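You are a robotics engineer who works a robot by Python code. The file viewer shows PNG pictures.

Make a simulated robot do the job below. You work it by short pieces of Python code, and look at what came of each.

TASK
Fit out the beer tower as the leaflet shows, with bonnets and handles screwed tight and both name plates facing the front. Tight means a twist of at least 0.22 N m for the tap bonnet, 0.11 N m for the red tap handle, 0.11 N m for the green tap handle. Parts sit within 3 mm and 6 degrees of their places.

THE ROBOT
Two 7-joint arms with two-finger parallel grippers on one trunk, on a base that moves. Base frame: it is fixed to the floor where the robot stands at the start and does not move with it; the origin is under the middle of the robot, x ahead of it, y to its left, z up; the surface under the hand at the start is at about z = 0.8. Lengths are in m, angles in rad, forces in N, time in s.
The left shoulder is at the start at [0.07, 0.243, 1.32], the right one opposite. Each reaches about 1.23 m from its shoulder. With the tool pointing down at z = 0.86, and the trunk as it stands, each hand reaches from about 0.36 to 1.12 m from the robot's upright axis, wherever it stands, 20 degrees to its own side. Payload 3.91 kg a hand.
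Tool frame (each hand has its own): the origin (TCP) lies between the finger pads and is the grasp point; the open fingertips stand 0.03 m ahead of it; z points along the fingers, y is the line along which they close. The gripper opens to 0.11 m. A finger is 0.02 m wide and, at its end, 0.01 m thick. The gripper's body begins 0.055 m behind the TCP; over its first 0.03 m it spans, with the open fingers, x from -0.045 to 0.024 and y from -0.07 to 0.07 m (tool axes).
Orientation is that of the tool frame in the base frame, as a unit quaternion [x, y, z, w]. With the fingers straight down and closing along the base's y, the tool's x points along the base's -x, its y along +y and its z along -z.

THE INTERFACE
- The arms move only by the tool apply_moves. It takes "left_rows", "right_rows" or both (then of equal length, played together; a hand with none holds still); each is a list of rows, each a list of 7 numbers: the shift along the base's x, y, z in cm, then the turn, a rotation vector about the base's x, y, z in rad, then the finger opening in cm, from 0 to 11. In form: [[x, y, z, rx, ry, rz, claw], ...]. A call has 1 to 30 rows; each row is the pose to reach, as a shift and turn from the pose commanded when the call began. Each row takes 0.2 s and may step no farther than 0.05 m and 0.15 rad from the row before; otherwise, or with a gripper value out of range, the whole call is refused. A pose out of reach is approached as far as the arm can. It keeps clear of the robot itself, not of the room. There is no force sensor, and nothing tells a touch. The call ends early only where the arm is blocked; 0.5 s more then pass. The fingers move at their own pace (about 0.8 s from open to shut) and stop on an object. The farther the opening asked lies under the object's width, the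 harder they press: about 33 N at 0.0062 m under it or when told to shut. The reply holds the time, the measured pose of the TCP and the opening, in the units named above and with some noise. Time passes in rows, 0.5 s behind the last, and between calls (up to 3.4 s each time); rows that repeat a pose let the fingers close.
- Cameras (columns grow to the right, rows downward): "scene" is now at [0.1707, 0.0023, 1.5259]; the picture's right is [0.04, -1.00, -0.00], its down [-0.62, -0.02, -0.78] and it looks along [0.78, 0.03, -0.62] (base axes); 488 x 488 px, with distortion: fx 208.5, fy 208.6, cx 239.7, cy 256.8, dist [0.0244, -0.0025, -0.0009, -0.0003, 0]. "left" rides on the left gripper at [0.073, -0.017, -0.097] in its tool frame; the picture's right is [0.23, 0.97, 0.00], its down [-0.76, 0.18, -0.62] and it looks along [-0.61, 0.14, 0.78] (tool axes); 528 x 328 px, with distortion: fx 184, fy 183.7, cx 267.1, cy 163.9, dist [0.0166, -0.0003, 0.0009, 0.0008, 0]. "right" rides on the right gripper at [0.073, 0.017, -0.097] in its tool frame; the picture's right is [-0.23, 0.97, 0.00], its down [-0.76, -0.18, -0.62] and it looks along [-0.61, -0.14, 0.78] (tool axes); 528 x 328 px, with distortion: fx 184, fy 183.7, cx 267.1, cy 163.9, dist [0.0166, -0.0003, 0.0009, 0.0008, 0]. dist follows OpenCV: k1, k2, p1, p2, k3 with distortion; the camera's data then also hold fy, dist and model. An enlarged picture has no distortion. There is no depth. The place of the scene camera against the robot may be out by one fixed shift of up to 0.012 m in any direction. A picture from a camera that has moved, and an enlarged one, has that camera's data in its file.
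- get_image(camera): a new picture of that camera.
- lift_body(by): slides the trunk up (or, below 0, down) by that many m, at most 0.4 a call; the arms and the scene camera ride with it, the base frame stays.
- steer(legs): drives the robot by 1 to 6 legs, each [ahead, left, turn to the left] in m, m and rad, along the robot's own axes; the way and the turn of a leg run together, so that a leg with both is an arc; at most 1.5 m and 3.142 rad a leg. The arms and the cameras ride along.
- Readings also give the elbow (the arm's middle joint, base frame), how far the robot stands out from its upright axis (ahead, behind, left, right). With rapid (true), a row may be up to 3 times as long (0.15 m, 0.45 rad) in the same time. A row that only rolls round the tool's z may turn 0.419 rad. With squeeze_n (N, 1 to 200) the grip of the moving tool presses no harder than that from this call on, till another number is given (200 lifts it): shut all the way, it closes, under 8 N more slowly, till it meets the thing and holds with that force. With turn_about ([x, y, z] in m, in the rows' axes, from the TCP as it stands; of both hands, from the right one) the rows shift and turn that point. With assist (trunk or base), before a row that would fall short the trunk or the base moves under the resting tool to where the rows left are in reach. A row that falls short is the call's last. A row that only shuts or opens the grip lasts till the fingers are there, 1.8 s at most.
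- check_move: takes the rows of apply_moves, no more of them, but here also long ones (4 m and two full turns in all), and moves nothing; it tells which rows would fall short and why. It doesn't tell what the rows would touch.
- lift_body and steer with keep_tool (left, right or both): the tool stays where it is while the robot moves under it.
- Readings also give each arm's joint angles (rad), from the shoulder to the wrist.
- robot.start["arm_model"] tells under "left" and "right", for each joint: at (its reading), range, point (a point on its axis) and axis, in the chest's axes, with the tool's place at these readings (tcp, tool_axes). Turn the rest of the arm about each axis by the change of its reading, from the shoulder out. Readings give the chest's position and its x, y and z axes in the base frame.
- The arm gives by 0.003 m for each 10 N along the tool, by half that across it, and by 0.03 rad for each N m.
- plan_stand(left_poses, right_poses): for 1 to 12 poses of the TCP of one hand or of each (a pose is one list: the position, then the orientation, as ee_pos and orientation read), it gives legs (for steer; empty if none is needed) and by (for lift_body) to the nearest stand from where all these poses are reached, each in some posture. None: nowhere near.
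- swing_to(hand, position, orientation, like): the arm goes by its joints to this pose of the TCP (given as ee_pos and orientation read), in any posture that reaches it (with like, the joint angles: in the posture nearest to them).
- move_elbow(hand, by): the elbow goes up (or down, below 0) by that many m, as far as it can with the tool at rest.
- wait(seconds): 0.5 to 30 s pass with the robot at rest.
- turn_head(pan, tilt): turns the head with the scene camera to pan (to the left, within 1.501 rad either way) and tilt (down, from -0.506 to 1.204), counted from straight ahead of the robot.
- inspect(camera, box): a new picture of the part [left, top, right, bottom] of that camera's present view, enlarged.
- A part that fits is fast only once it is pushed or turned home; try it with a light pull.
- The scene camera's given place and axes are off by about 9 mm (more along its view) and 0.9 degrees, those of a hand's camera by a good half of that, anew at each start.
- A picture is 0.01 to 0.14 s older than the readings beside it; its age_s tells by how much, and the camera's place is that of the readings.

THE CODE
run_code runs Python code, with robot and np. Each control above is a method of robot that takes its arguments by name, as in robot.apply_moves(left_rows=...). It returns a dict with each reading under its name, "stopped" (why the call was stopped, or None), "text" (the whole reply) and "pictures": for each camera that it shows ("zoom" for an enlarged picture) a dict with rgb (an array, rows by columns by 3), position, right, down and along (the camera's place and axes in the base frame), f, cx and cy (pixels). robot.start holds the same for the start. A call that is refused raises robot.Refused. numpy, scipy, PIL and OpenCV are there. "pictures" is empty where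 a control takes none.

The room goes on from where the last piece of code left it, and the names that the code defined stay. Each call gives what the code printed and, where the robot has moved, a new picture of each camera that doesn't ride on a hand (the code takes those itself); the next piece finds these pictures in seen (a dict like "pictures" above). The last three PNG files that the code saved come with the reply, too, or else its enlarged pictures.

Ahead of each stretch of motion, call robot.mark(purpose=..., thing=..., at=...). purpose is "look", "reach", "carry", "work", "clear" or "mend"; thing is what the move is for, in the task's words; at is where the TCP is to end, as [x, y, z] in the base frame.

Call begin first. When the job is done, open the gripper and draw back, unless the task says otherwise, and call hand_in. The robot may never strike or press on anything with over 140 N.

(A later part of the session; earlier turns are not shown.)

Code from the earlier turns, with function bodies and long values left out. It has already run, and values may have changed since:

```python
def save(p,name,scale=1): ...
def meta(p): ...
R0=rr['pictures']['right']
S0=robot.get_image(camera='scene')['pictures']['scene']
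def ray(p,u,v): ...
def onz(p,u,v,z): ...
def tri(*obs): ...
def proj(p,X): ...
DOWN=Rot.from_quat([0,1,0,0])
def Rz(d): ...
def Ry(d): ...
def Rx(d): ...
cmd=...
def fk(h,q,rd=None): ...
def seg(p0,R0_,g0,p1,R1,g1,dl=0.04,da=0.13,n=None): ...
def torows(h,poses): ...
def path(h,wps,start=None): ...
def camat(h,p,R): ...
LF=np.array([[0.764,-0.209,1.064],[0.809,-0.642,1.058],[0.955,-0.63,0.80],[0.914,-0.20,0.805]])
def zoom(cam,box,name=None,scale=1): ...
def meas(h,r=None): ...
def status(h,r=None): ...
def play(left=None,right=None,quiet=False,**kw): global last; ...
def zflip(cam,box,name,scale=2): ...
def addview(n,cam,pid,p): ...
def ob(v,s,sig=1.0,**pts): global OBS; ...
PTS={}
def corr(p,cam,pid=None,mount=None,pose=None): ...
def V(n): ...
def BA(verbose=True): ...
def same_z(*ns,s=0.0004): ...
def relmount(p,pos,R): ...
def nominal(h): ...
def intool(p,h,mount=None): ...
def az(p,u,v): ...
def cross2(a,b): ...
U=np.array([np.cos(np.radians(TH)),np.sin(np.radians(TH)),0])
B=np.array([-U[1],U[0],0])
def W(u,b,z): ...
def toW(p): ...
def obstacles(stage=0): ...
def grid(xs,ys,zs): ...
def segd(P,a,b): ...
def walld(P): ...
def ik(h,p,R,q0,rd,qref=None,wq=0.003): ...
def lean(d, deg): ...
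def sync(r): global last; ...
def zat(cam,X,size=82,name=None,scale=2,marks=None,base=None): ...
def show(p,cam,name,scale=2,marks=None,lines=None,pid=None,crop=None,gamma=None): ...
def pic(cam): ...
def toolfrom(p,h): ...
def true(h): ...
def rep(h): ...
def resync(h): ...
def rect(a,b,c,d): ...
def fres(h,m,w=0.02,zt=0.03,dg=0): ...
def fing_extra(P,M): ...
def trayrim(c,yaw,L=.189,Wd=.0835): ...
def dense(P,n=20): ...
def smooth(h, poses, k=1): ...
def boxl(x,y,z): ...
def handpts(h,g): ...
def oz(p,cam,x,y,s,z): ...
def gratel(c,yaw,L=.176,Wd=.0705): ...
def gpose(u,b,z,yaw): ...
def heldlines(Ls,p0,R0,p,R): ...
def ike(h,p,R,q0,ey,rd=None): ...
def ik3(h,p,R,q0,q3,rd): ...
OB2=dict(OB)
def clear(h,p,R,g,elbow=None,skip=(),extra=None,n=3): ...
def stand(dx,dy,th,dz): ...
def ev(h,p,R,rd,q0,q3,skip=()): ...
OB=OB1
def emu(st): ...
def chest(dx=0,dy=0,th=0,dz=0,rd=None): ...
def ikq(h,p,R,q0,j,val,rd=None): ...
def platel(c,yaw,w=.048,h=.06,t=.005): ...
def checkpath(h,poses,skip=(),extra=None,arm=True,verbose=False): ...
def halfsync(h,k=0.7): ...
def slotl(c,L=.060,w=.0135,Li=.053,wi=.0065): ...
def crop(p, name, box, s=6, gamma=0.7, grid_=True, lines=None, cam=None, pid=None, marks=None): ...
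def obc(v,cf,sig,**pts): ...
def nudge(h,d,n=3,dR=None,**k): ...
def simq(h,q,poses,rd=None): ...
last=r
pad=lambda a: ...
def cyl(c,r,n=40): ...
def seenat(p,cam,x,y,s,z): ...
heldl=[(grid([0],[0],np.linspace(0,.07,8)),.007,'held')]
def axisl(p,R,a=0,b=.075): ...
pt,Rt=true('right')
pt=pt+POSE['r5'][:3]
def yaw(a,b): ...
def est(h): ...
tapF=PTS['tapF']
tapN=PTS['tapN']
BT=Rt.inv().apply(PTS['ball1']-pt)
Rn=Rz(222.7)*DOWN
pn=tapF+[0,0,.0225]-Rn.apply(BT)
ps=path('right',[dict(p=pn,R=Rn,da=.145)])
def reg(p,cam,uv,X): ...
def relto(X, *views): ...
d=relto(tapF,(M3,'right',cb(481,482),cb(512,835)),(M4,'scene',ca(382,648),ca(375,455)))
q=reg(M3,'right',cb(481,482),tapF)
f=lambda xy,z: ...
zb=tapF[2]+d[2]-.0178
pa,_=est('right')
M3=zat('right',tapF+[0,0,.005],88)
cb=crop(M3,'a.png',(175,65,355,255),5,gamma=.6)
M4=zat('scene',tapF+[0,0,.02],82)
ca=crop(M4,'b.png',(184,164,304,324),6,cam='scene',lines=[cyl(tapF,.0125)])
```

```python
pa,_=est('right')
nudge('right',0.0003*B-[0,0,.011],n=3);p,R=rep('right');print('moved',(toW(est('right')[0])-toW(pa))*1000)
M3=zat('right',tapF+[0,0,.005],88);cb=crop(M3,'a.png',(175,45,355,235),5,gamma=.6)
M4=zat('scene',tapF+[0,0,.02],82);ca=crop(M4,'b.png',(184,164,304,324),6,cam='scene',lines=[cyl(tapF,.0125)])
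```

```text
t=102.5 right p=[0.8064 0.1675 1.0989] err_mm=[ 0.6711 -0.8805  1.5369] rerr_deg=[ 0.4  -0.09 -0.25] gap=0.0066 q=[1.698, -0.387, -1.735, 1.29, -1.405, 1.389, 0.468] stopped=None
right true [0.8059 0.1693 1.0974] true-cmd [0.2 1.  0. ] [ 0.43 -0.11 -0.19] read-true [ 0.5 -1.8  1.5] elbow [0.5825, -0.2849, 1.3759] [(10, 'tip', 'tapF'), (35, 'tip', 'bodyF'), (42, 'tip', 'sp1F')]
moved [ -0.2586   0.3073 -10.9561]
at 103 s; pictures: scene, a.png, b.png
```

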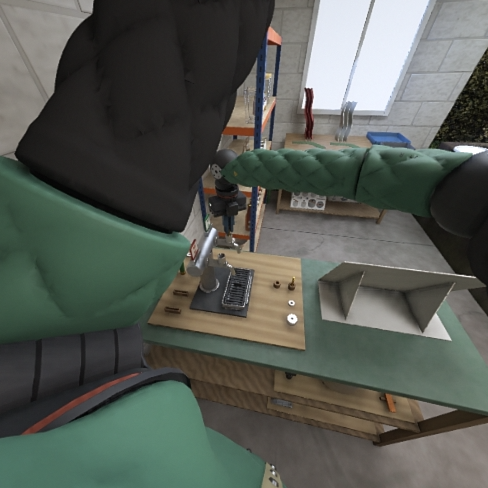

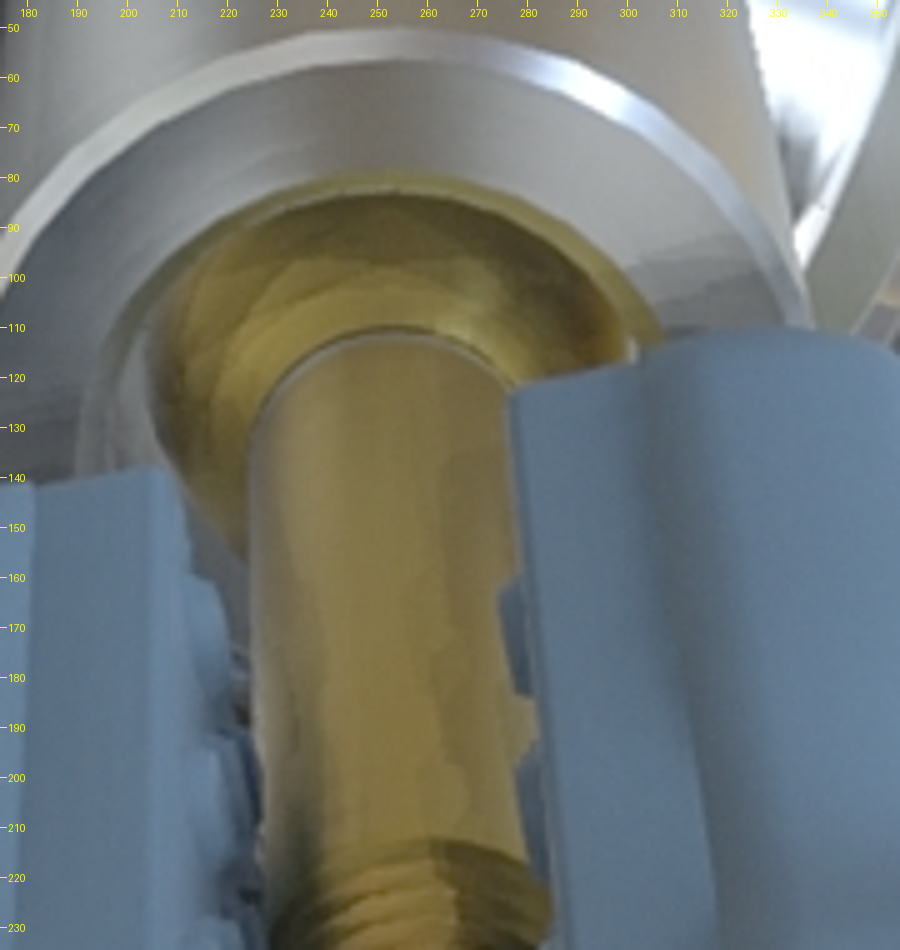

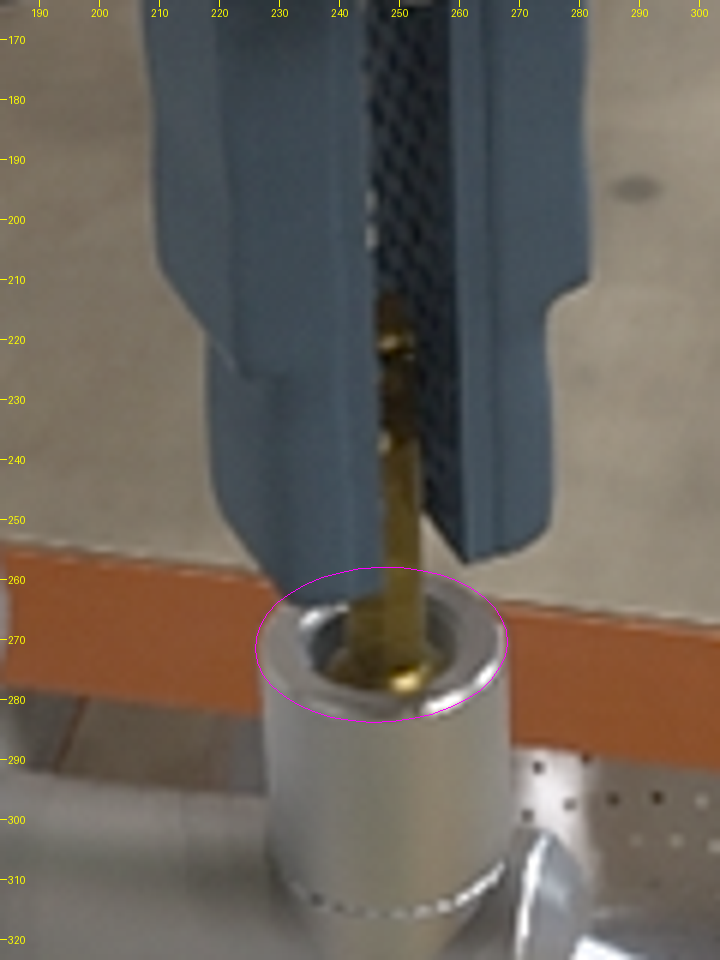

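```python
pa,_=est('right')
nudge('right',[0,0,-.003],n=2);p,R=rep('right');print('moved',(toW(est('right')[0])-toW(pa))*1000)
M4=zat('scene',tapF+[0,0,.02],82);ca=crop(M4,'b.png',(184,164,304,324),6,cam='scene',lines=[cyl(tapF,.0125)])
```

```text
t=103.3 right p=[0.8071 0.1681 1.099 ] err_mm=[ 1.3711 -0.2805  4.6369] rerr_deg=[ 0.    0.   -0.14] gap=0.0066 q=[1.698, -0.394, -1.737, 1.279, -1.403, 1.396, 0.463] stopped=None
right true [0.8069 0.1687 1.098 ] true-cmd [1.2 0.3 3.6] [ 0.02 -0.12 -0.15] read-true [ 0.2 -0.6  1. ] elbow [0.5843, -0.2794, 1.3755] [(11, 'tip', 'tapF'), (36, 'tip', 'bodyF'), (43, 'tip', 'sp1F')]
moved [ 0.864  -0.1231  0.3271]
at 103 s; pictures: scene, b.png
```

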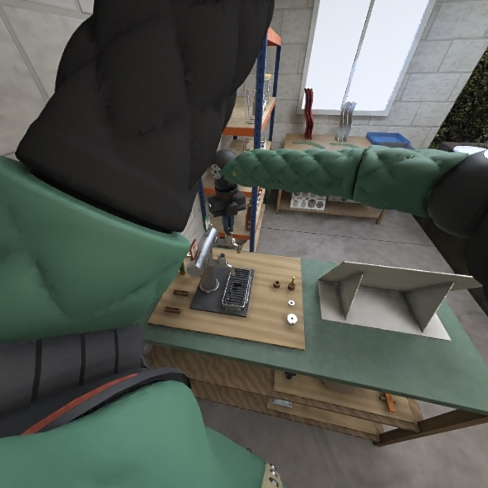

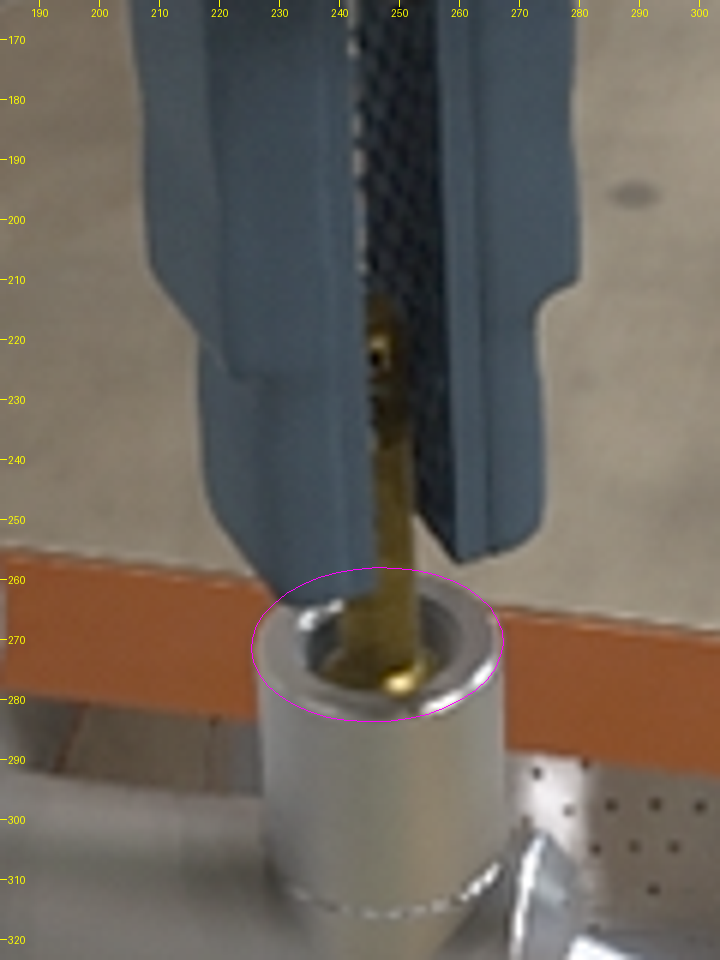

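```python
c=cmd['right'];p0=c['p'].copy();OB.pop('lev1',None);OB['cup1']=(PTS['lev1']-[0,0,.06],PTS['lev1']-[0,0,.05],.014)
robot.mark(purpose='clear',thing='tap lever',at=(p0+[0,0,.045]).tolist())
r=play(right=path('right',[dict(p=p0+[0,0,.003],n=1),dict(g=2.6,n=1),dict(p=p0+[0,0,.045],dl=.022)]));rep('right')
M3=zat('right',tapF+[0,0,.02],88);show(M3,'right','a.png',2,lines=[np.array([tapF-[0,0,.008],tapF+[0,0,.038]])],gamma=.7)
M4=zat('scene',tapF+[0,0,.02],82);ca=crop(M4,'b.png',(184,164,304,324),6,cam='scene',lines=[cyl(tapF,.0125),np.array([tapF-[0,0,.008],tapF+[0,0,.038]])])
OB['leverF']=OB2['leverF'];halfsync('right')
lev=PTS['lev2'];pg=lev+[0,0,.005];Rl=Rz(222.7)*DOWN
wpR=[dict(p=tapF-0.08*B+[0,0,.085]),dict(p=pg+[0,0,.12],R=Rl),dict(p=pg+[0,0,.05],dl=.03),dict(p=pg+[0,0,.035],n=1)]
psR=smooth('right',path('right',wpR));checkpath('right',psR+[(pg,Rl,2.6)],skip=['lev2'])
print(robot.check_move(right_rows=torows('right',psR+[(pg,Rl,2.6)]))['text'])
```

```text
t=105.4 right p=[0.8049 0.167  1.1422] err_mm=[-0.8289 -1.3805  2.8369] rerr_deg=[-0.02 -0.26 -0.14] gap=0.026 q=[1.742, -0.382, -1.693, 1.295, -1.381, 1.429, 0.468] stopped=None
right true [0.8033 0.167  1.1398] true-cmd [-2.4 -1.4  0.5] [ 0.05 -0.31 -0.18] read-true [1.6 0.  2.4] elbow [0.5799, -0.2895, 1.3982] [(52, 'tip', 'tapF'), (53, 'tip', 'plateF'), (65, 'finger', 'plateF')]
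rows 13 clear [(7, 'forearm', 'leaf', 12), (16, 'tip', 'leverF', 0), (31, 'tip', 'cup1', 12), (47, 'finger', 'leverF', 0), (53, 'tip', 'tapF', 0), (80, 'box', 'leaf', 8)] q_end [ 1.49 -0.03 -1.94  1.43 -1.6   1.19  0.3 ] elbow [ 0.57 -0.47  1.26] elbow-wall 0.886
every row is in reach
at 105 s; pictures: scene, a.png, b.png
```

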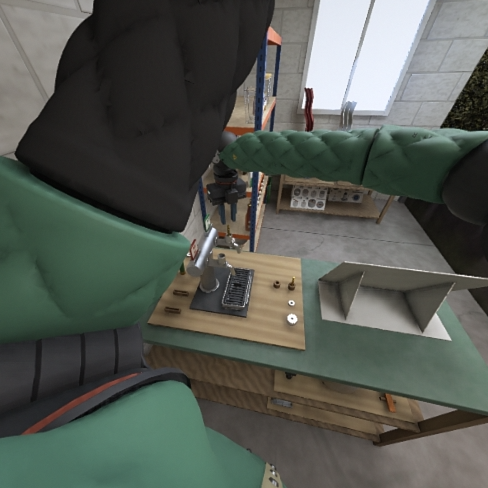

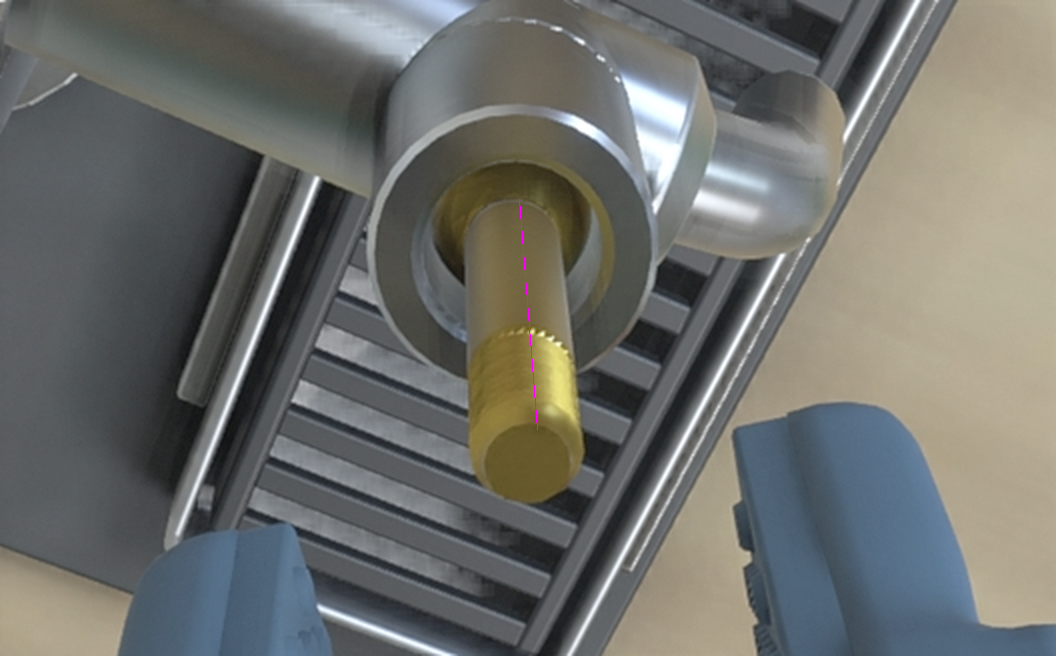

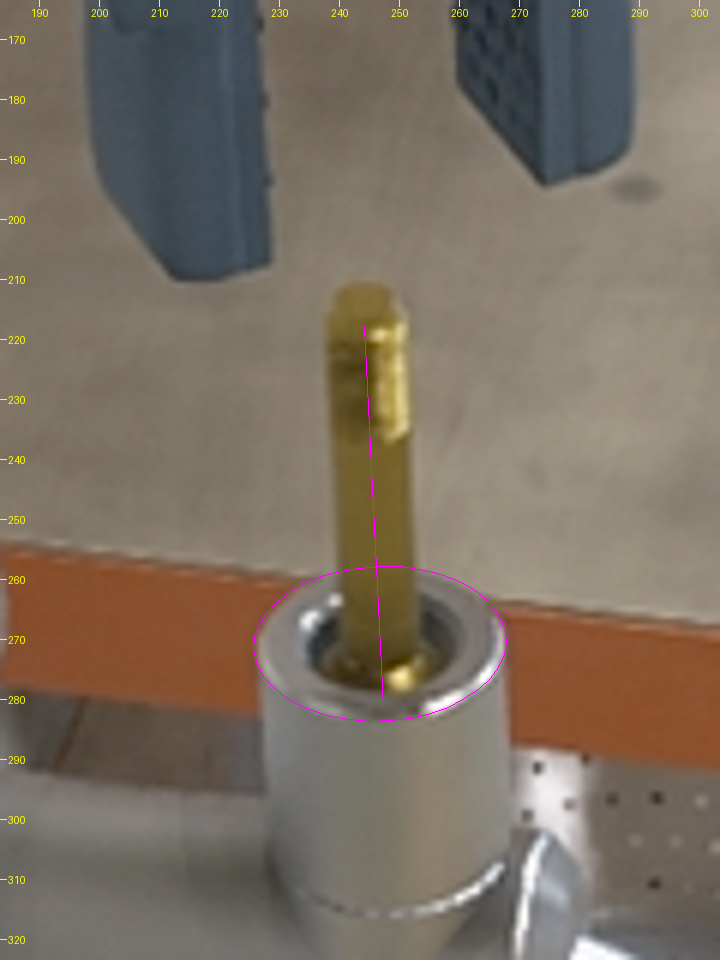

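```python
dF=relto(tapF,(M3,'right',(512/2,246/2),(526/2,464/2)),(M4,'scene',ca(381,648),ca(363,305)))
robot.mark(purpose='reach',thing='tap lever',at=pg.tolist())
ps=smooth('right',path('right',[dict(p=tapF-0.08*B+[0,0,.085]),dict(p=pg+[0,0,.14],R=Rl)]))
r=play(right=ps);rep('right')
q=np.array(last['right_joint angles'])
for v in(-2.1,-2.3,-2.45):
    q1,e,el=ikq('right',cmd['right']['p'],Rl,q,2,v);print(v,q1.round(2),round(e,4),el.round(3))
    for tgt in(pg,PTS['w1']+[0,0,.022],PTS['b1']+[0,0,.012]):
        S=simq('right',q1,path('right',[dict(p=tgt)]));print('    ',S[-1][0].round(2),S[-1][2].round(2),[c for c in clear('right',tgt,Rl,2.6,S[-1][2],n=30) if c[2]=='leaf'][:2])
```

```text
held-target mm [-0.    0.05 41.09] ub [ 0.    0.05 41.09] [0.0, 0.0]
t=107.6 right p=[ 0.8356 -0.0858  1.0254] err_mm=[4.1659 2.3424 3.4229] rerr_deg=[-0.04  0.11 -0.03] gap=0.026 q=[1.635, -0.009, -1.826, 1.503, -1.494, 1.318, 0.305] stopped=None
right true [ 0.8336 -0.0859  1.0246] true-cmd [2.1 2.2 2.7] [ 0.06  0.06 -0.07] read-true [2.  0.1 0.8] elbow [0.5471, -0.4867, 1.3463] [(86, 'box', 'leaf'), (102, 'body', 'leaf'), (112, 'flange', 'leaf')]
-2.1 [ 1.86 -0.09 -2.1   1.52 -1.2   1.05  0.25] 0.0 [ 0.561 -0.438  1.447]
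     [ 1.7  -0.16 -2.21  1.43 -1.3   0.94  0.26] [ 0.58 -0.42  1.36] [(34, 'forearm', 'leaf'), (50, 'forearm', 'leaf')]
     [ 1.71 -0.13 -2.29  1.61 -1.42  0.83  0.44] [ 0.58 -0.43  1.36] [(21, 'forearm', 'leaf'), (51, 'forearm', 'leaf')]
     [ 1.76 -0.11 -2.32  1.8  -1.53  0.78  0.63] [ 0.57 -0.44  1.39] [(66, 'forearm', 'leaf'), (81, 'ball', 'leaf')]
-2.3 [ 2.02 -0.21 -2.3   1.52 -0.92  0.87  0.12] 0.0 [ 0.553 -0.37   1.518]
     [ 1.85 -0.29 -2.42  1.43 -1.    0.75  0.15] [ 0.59 -0.35  1.42] [(53, 'forearm', 'leaf'), (76, 'forearm', 'leaf')]
     [ 1.89 -0.32 -2.51  1.61 -1.08  0.58  0.31] [ 0.58 -0.33  1.44] [(38, 'forearm', 'leaf'), (60, 'ball', 'leaf')]
     [ 1.97 -0.34 -2.55  1.8  -1.19  0.45  0.51] [ 0.57 -0.31  1.48] [(77, 'forearm', 'leaf'), (81, 'ball', 'leaf')]
-2.45 [ 2.14 -0.33 -2.45  1.52 -0.64  0.75 -0.05] 0.0 [ 0.541 -0.303  1.558]
     [ 1.92 -0.38 -2.54  1.43 -0.77  0.65  0.02] [ 0.58 -0.29  1.45] [(62, 'forearm', 'leaf'), (81, 'ball', 'leaf')]
     [ 1.91 -0.35 -2.55  1.61 -1.    0.54  0.27] [ 0.58 -0.31  1.45] [(41, 'forearm', 'leaf'), (60, 'ball', 'leaf')]
     [ 1.97 -0.34 -2.55  1.8  -1.2   0.45  0.51] [ 0.57 -0.31  1.48] [(76, 'forearm', 'leaf'), (81, 'ball', 'leaf')]
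at 108 s; pictures: scene
```

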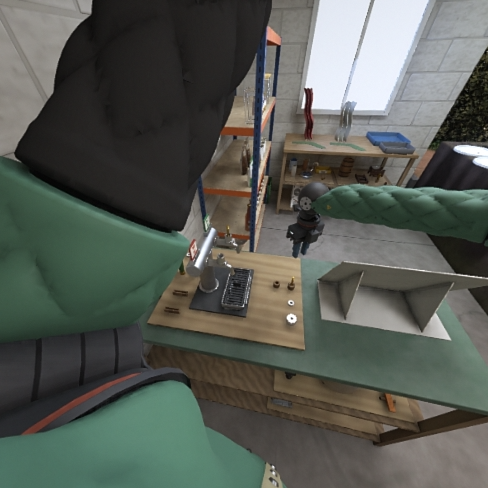

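```python
Sx=zat('scene',LF[0],82);show(Sx,'scene','b.png',2,marks={'c':LF[0]})
print(tri((corr(S0,'scene'),612/2,511/2),(corr(R0,'right'),398/2,237/2)))
r=robot.move_elbow(hand='right',by=0.15);last=r;rep('right');halfsync('right')
psR=path('right',[dict(p=pg+[0,0,.05],R=Rl,dl=.032),dict(p=pg+[0,0,.035],n=1)]);checkpath('right',psR+[(pg,Rl,2.6)],skip=['lev2'])
r=play(right=psR);rep('right')
M1=zat('right',lev-[0,0,.02],110);show(M1,'right','a.png',2,lines=[cyl(lev,.003),cyl(lev-[0,0,.044],.0135),np.array([lev,lev-[0,0,.06]])],gamma=.8)
```

```text
(array([ 0.7624, -0.2081,  1.0672]), [0.0012, 0.0012])
right true [ 0.8342 -0.0856  1.0242] true-cmd [2.8 2.5 2.3] [-0.02  0.02 -0.12] read-true [ 1.7 -0.7  0.9] elbow [0.544, -0.3956, 1.4989] [(87, 'box', 'leaf'), (102, 'body', 'leaf'), (112, 'tip', 'lev2')]
rows 5 clear [(31, 'tip', 'cup1', 4), (47, 'forearm', 'leaf', 4), (58, 'finger', 'cup1', 4), (80, 'box', 'leaf', 1), (87, 'ball', 'leaf', 3), (94, 'flange', 'leaf', 1)] q_end [ 1.79 -0.23 -2.35  1.42 -1.13  0.82  0.2 ] elbow [ 0.59 -0.37  1.4 ] elbow-wall 0.938
t=110.4 right p=[ 0.8298 -0.0894  0.9146] err_mm=[-1.6341 -1.2576 -2.3771] rerr_deg=[-0.08  0.21 -0.03] gap=0.026 q=[1.738, -0.14, -2.187, 1.452, -1.292, 0.967, 0.267] stopped=None
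right true [ 0.831  -0.0891  0.9141] true-cmd [-0.4 -1.  -2.9] [-0.06  0.15 -0.1 ] read-true [-1.2 -0.3  0.5] elbow [0.565, -0.4203, 1.3884] [(9, 'tip', 'lev2'), (42, 'finger', 'lev2'), (56, 'tip', 'cup1')]
at 110 s; pictures: scene, b.png, a.png
```

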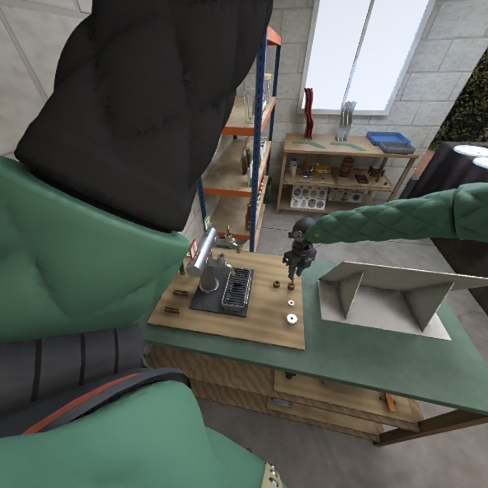

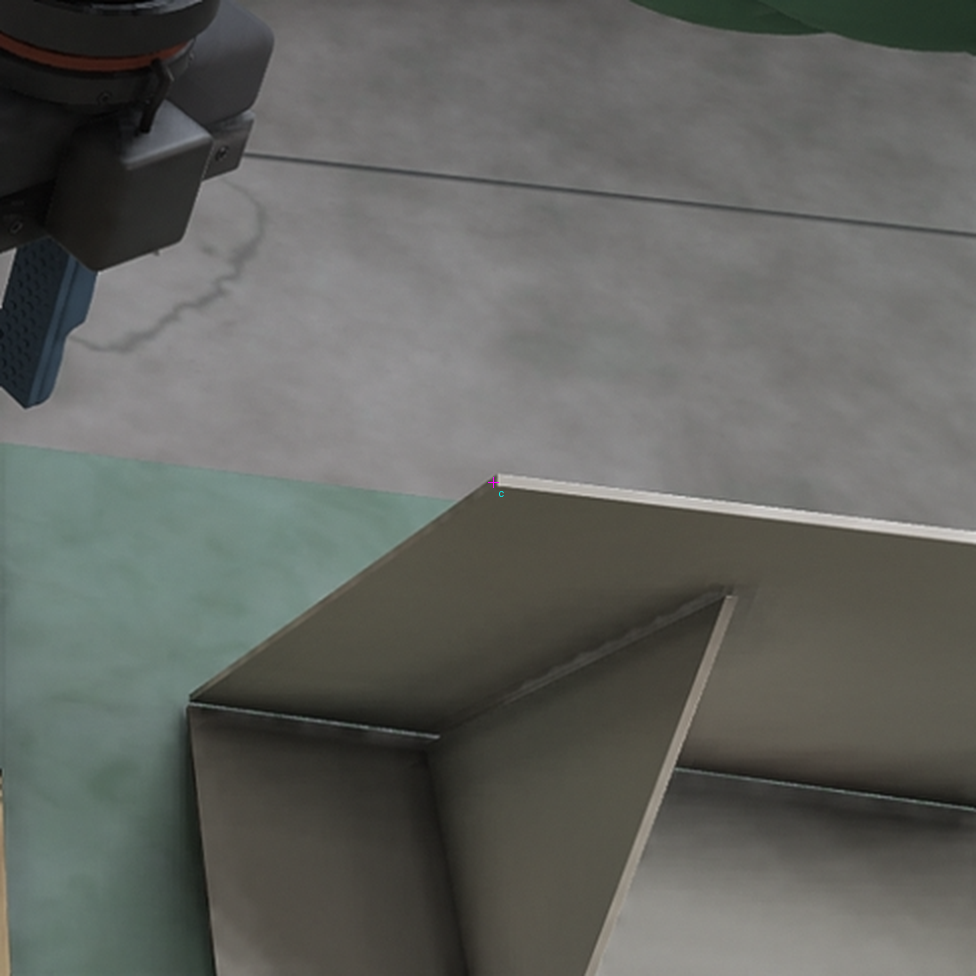

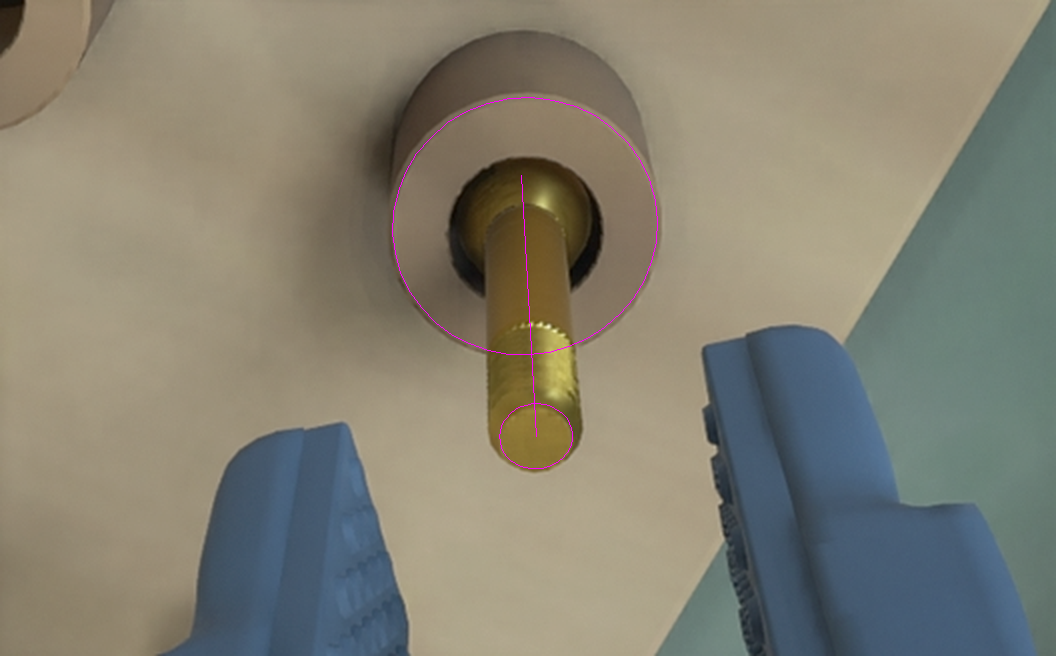

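```python
OB['leaf']=(np.array([.762,-.208,1.067]),np.array([.808,-.642,1.067]),.005)
X=seenat(M1,'right',536,439,2,lev[2]);print(X-lev)
resync('right');pg=X+[0,0,.005]
r=play(right=path('right',[dict(p=pg+[0,0,.01],R=Rl,g=2.2,n=2),dict(p=pg,n=2),dict(g=0,n=1)]));p0,R0_=rep('right')
robot.mark(purpose='carry',thing='tap lever',at=(tapN+[0,0,.044]).tolist())
r=play(right=path('right',[dict(p=pg+[0,0,.03],dl=.012),dict(p=pg+[-.005,.015,.08])]));p,R=rep('right')
M3=zat('right',p+R.apply([0,0,.055]),88);cb=crop(M3,'a.png',(185,75,345,255),6,gamma=.7)
M4=zat('scene',p+R.apply([0,0,.055]),82);ca=crop(M4,'b.png',(184,164,304,324),6)
```

```text
[-0.0002 -0.0001  0.    ]
t=112.0 right p=[ 0.8315 -0.089   0.8842] err_mm=[ 0.2437 -0.7527  2.2229] rerr_deg=[-0.04  0.11  0.22] gap=0.0067 q=[1.655, -0.126, -2.155, 1.424, -1.384, 0.995, 0.278] stopped=None
right true [ 0.83   -0.0874  0.8836] true-cmd [-1.2  0.8  1.6] [ 0.05 -0.01  0.15] read-true [ 1.5 -1.6  0.6] elbow [0.5676, -0.4314, 1.3467] [(-2, 'tip', 'lev2'), (12, 'finger', 'lev2'), (33, 'forearm', 'leaf')]
t=113.6 right p=[ 0.8274 -0.0717  0.9622] err_mm=[1.1437 1.5473 0.2229] rerr_deg=[-0.04  0.11  0.22] gap=0.0067 q=[1.742, -0.112, -2.084, 1.482, -1.333, 1.061, 0.297] stopped=None
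right true [ 0.8259 -0.0715  0.9626] true-cmd [-0.4  1.8  0.6] [0.06 0.18 0.24] read-true [ 1.5 -0.2 -0.4] elbow [0.562, -0.4343, 1.3937] [(50, 'tip', 'lev2'), (88, 'finger', 'lev2'), (97, 'box', 'leaf')]
at 114 s; pictures: scene, a.png, b.png
```

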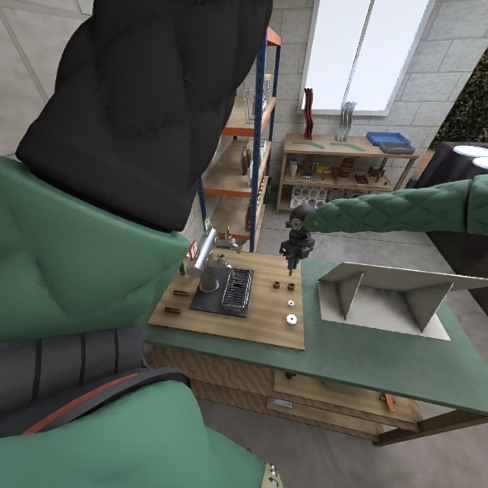

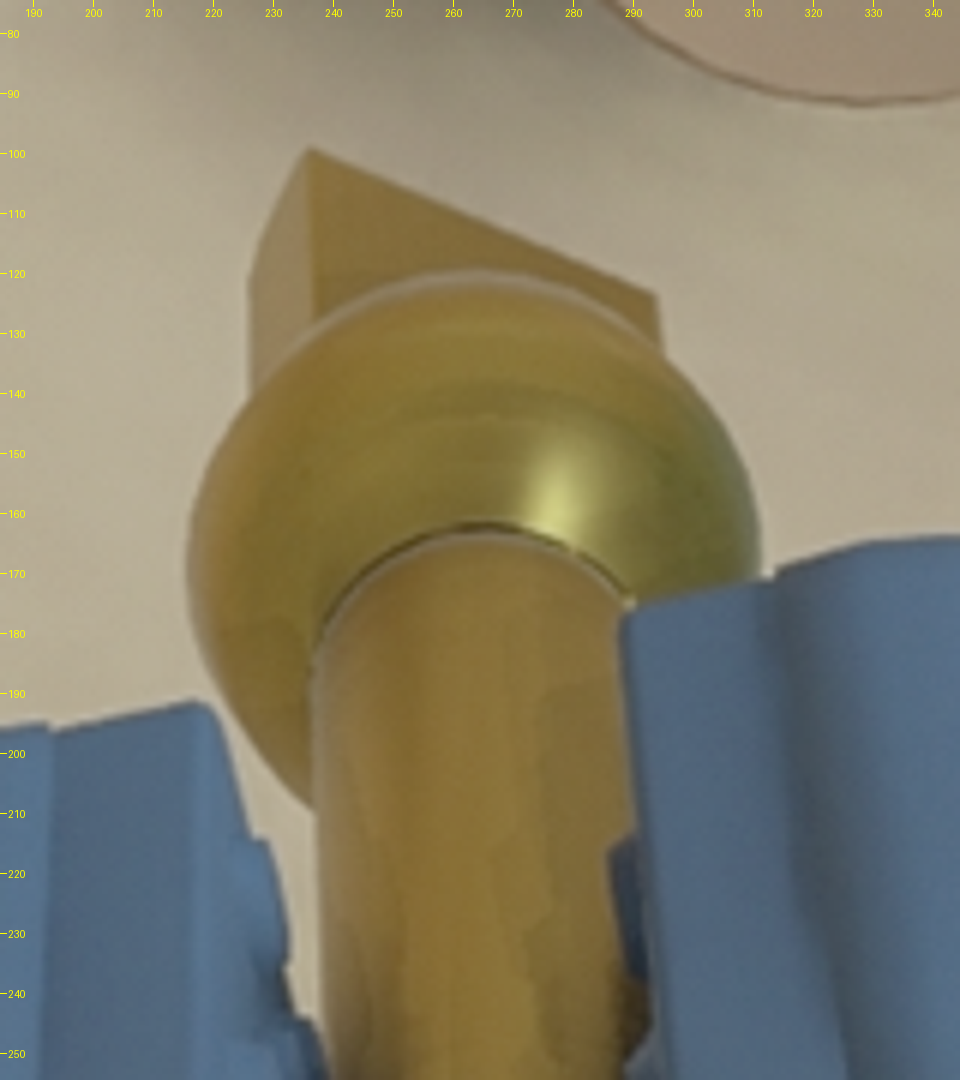

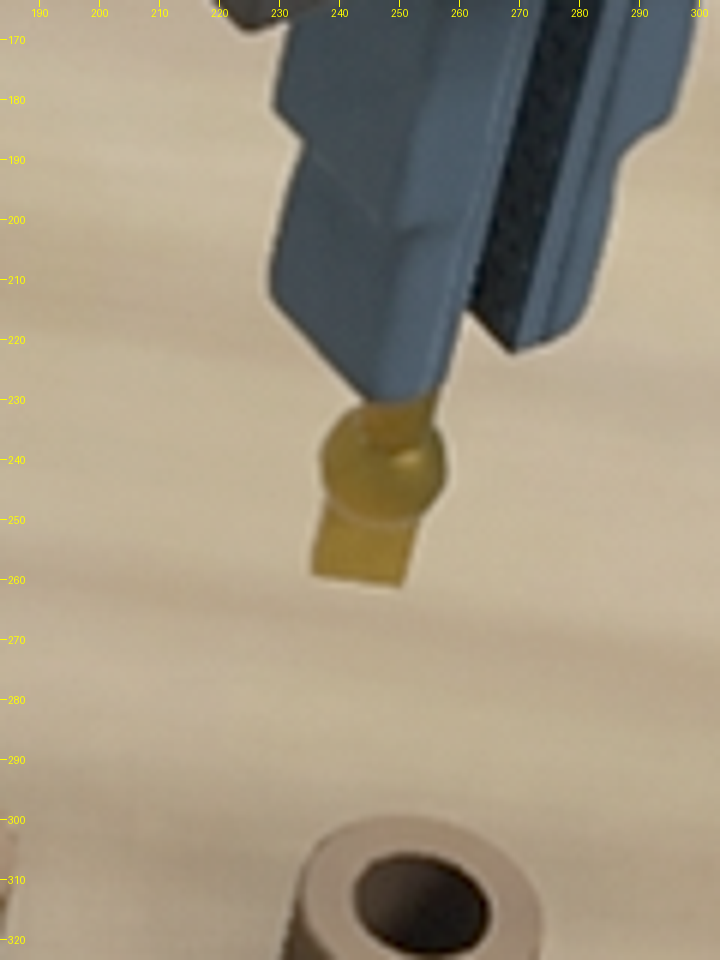

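```python
qt=intool(M3,'right')
def ontool(q,uv,zt): o,d=ray(q,*uv);return o+d*(zt-o[2])/d[2]
a=ontool(qt,cb(310,147),.071);b=ontool(qt,cb(657,297),.071);print(a,b,yaw(R.apply(a),R.apply(b)))
BT=ontool(qt,cb(474,558),.053);print(BT)
by=yaw(R.apply(a),R.apply(b))[0]%180
psi=222.7+0.24-(by-6.2);print(by,psi)
Rn=Rz(psi)*DOWN;halfsync('right',.5)
pn=tapN+[0,0,.026]-Rn.apply(BT)
wp=[dict(p=[.775,.0,1.10],R=Rz(185)*DOWN),dict(p=pn-0.04*B+[0,0,.025],R=Rz(psi+8)*DOWN),dict(p=pn+[0,0,.006],R=Rn,n=2),dict(p=pn,n=1)]
ps=smooth('right',path('right',wp));checkpath('right',ps,skip=['lev2'],extra=heldl)
t=robot.check_move(right_rows=torows('right',ps+path('right',[dict(p=pn-[0,0,.035])],start=ps[-1])))['text'];print(t)
```

```text
[ 0.0043 -0.003   0.071 ] [-0.0018  0.005   0.071 ] (np.float64(-84.15495129817342), np.float64(0.010034077488261954))
[0.0005 0.     0.053 ]
95.84504870182658 133.29495129817343
rows 15 clear [(-5, 'held', 'tapN', 14), (22, 'held', 'bodyN', 14), (31, 'held', 'sp1N', 14), (63, 'held', 'sp2N', 9), (73, 'held', 'cup1', 0), (104, 'box', 'leaf', 0)] q_end [ 2.1  -0.38 -1.92  1.59 -1.02  1.06  2.11] elbow [ 0.55 -0.26  1.55] elbow-wall 0.819
every row is in reach
at 114 s; pictures: scene
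```

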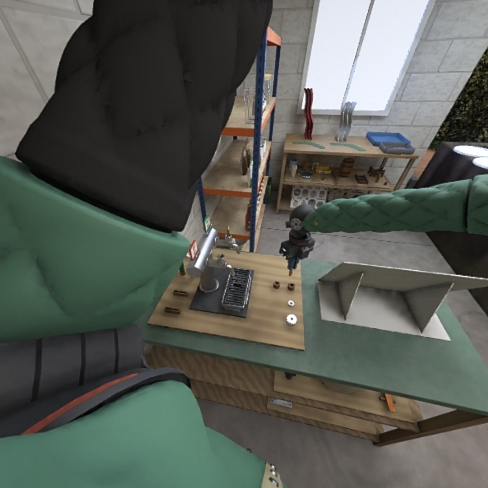

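```python
r=play(right=ps);p,R=rep('right')
M3=zat('right',tapN+[0,0,.012],88);cb=crop(M3,'a.png',(185,45,345,235),6,gamma=.6)
M4=zat('scene',tapN+[0,0,.02],82);ca=crop(M4,'b.png',(184,164,304,324),6,cam='scene',lines=[cyl(tapN,.0125)])
```

```text
t=117.1 right p=[0.6981 0.1555 1.1349] err_mm=[-0.1317 -1.7943  1.671 ] rerr_deg=[-0.06  0.15  0.4 ] gap=0.0067 q=[2.066, -0.37, -1.902, 1.592, -1.07, 1.093, 2.124] stopped=None
right true [0.6987 0.1575 1.1339] true-cmd [0.5 0.3 0.7] [-0.19  0.09  0.33] read-true [-0.6 -2.   1. ] elbow [0.5334, -0.2739, 1.5458] [(46, 'tip', 'tapN'), (61, 'tip', 'plateN'), (69, 'finger', 'plateN')]
at 117 s; pictures: scene, a.png, b.png
```

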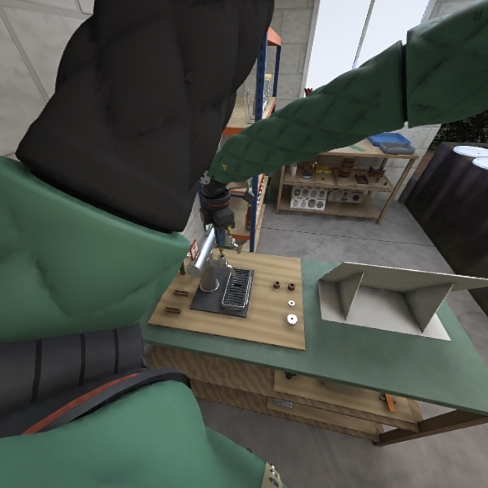

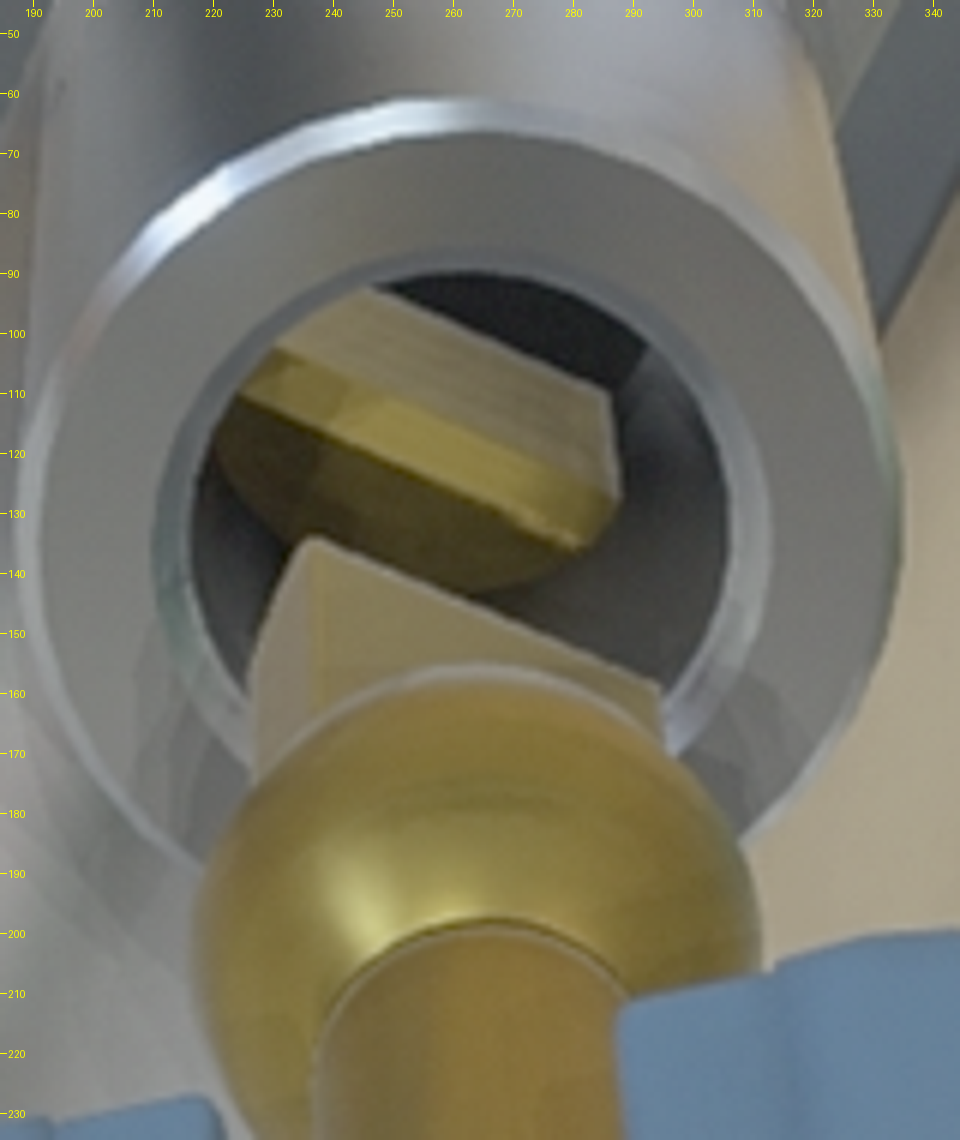

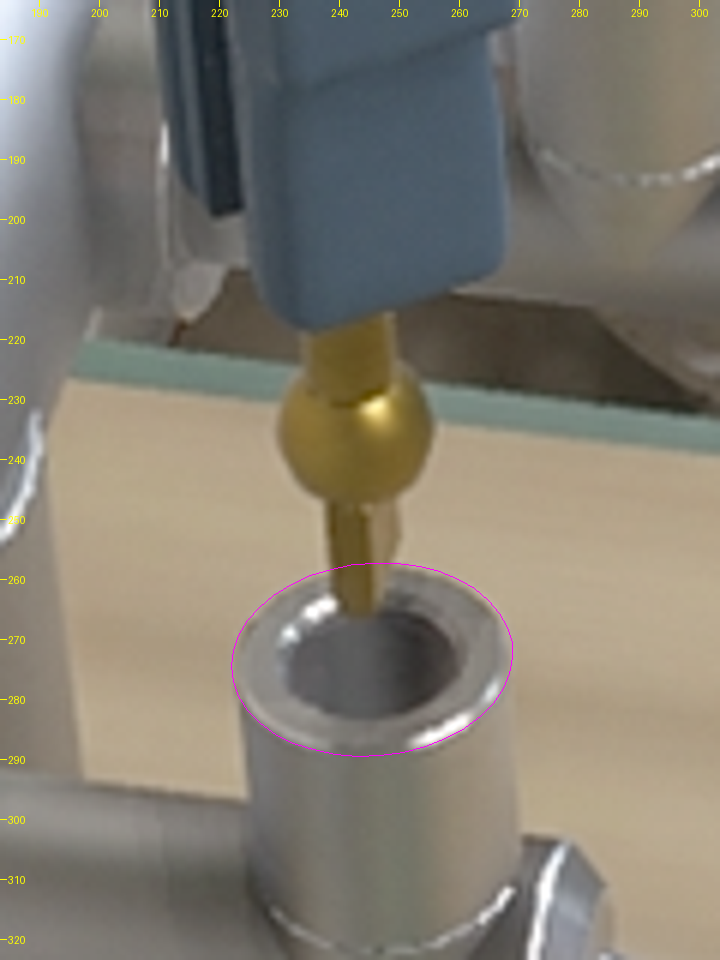

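```python
d=relto(tapN,(M3,'right',cb(461,537),cb(477,950)),(M4,'scene',ca(373,659),ca(356,428)))
pa,_=est('right')
nudge('right',[-d[0],-d[1],-(d[2]-0.005)],n=4);p,R=rep('right');print('moved',(est('right')[0]-pa)*1000)
M3=zat('right',tapN+[0,0,.005],88);cb=crop(M3,'a.png',(175,45,355,235),5,gamma=.6)
M4=zat('scene',tapN+[0,0,.02],82);ca=crop(M4,'b.png',(184,164,304,324),6,cam='scene',lines=[cyl(tapN,.0125)])
```

```text
held-target mm [ 0.58 -0.14 26.99] ub [ 0.56 -0.2  26.99] [0.0001, 0.0001]
t=118.4 right p=[0.6964 0.1556 1.1133] err_mm=[-1.2555 -1.8331  2.0637] rerr_deg=[-0.06  0.15  0.4 ] gap=0.0067 q=[2.004, -0.368, -1.899, 1.593, -1.14, 1.11, 2.155] stopped=None
right true [0.6973 0.1581 1.1129] true-cmd [-0.4  0.6  1.6] [-0.05  0.05  0.38] read-true [-0.9 -2.5  0.4] elbow [0.547, -0.2797, 1.5187] [(25, 'tip', 'tapN'), (51, 'tip', 'bodyN'), (55, 'tip', 'bar')]
moved [ -1.5489   0.3021 -21.3328]
at 118 s; pictures: scene, a.png, b.png
```

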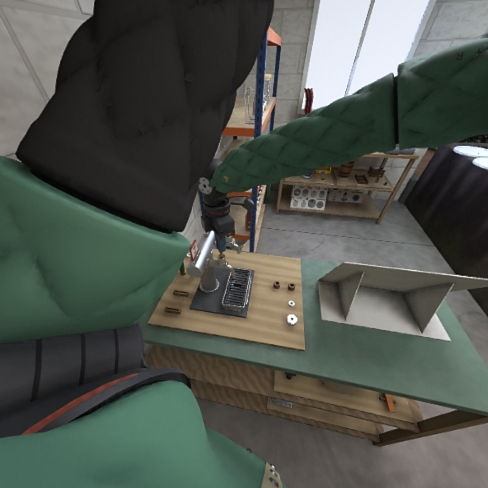

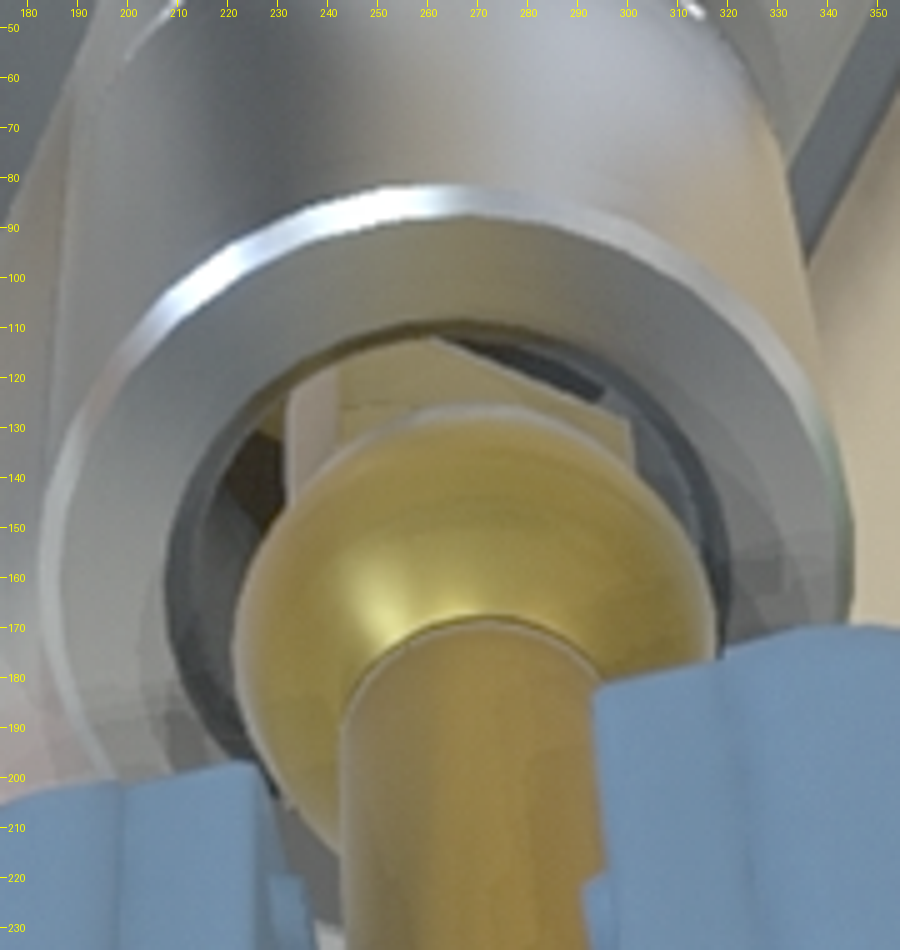

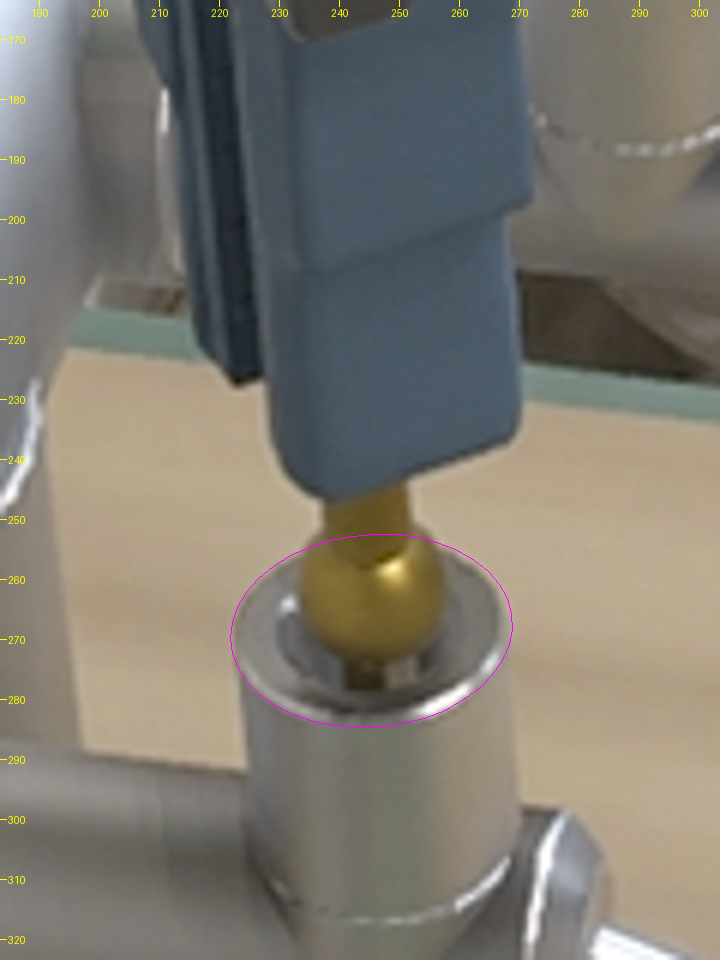

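```python
d=relto(tapN,(M3,'right',cb(447,592),cb(474,648)),(M4,'scene',ca(372,630),ca(372,587)))
pa,_=est('right');c=cmd['right'];p0=c['p'].copy();dd=np.array([-d[0],-d[1],0])*.8
r=play(right=path('right',[dict(p=p0+dd-[0,0,.004],n=2),dict(p=p0+dd-[0,0,d[2]+.008+.002],n=3)]));p,R=rep('right');print('moved',(est('right')[0]-pa)*1000)
M4=zat('scene',tapN+[0,0,.02],82);ca=crop(M4,'b.png',(184,164,304,324),6,cam='scene',lines=[cyl(tapN,.0125)])
```

```text
held-target mm [-0.18 -0.7   5.44] ub [-0.26 -0.67  5.44] [0.0003, 0.0003]
t=119.8 right p=[0.6977 0.1586 1.1001] err_mm=[-0.1027  0.6108  4.2988] rerr_deg=[-0.3  -0.12  0.4 ] gap=0.0067 q=[1.995, -0.38, -1.915, 1.587, -1.15, 1.098, 2.161] stopped=None
right true [0.6976 0.1584 1.0998] true-cmd [-0.2  0.5  4. ] [-0.21 -0.12  0.29] read-true [0.1 0.2 0.3] elbow [0.552, -0.2746, 1.5097] [(12, 'tip', 'tapN'), (38, 'tip', 'bodyN'), (45, 'tip', 'sp1N')]
moved [  0.8013   1.6971 -13.1469]
at 120 s; pictures: scene, b.png
```

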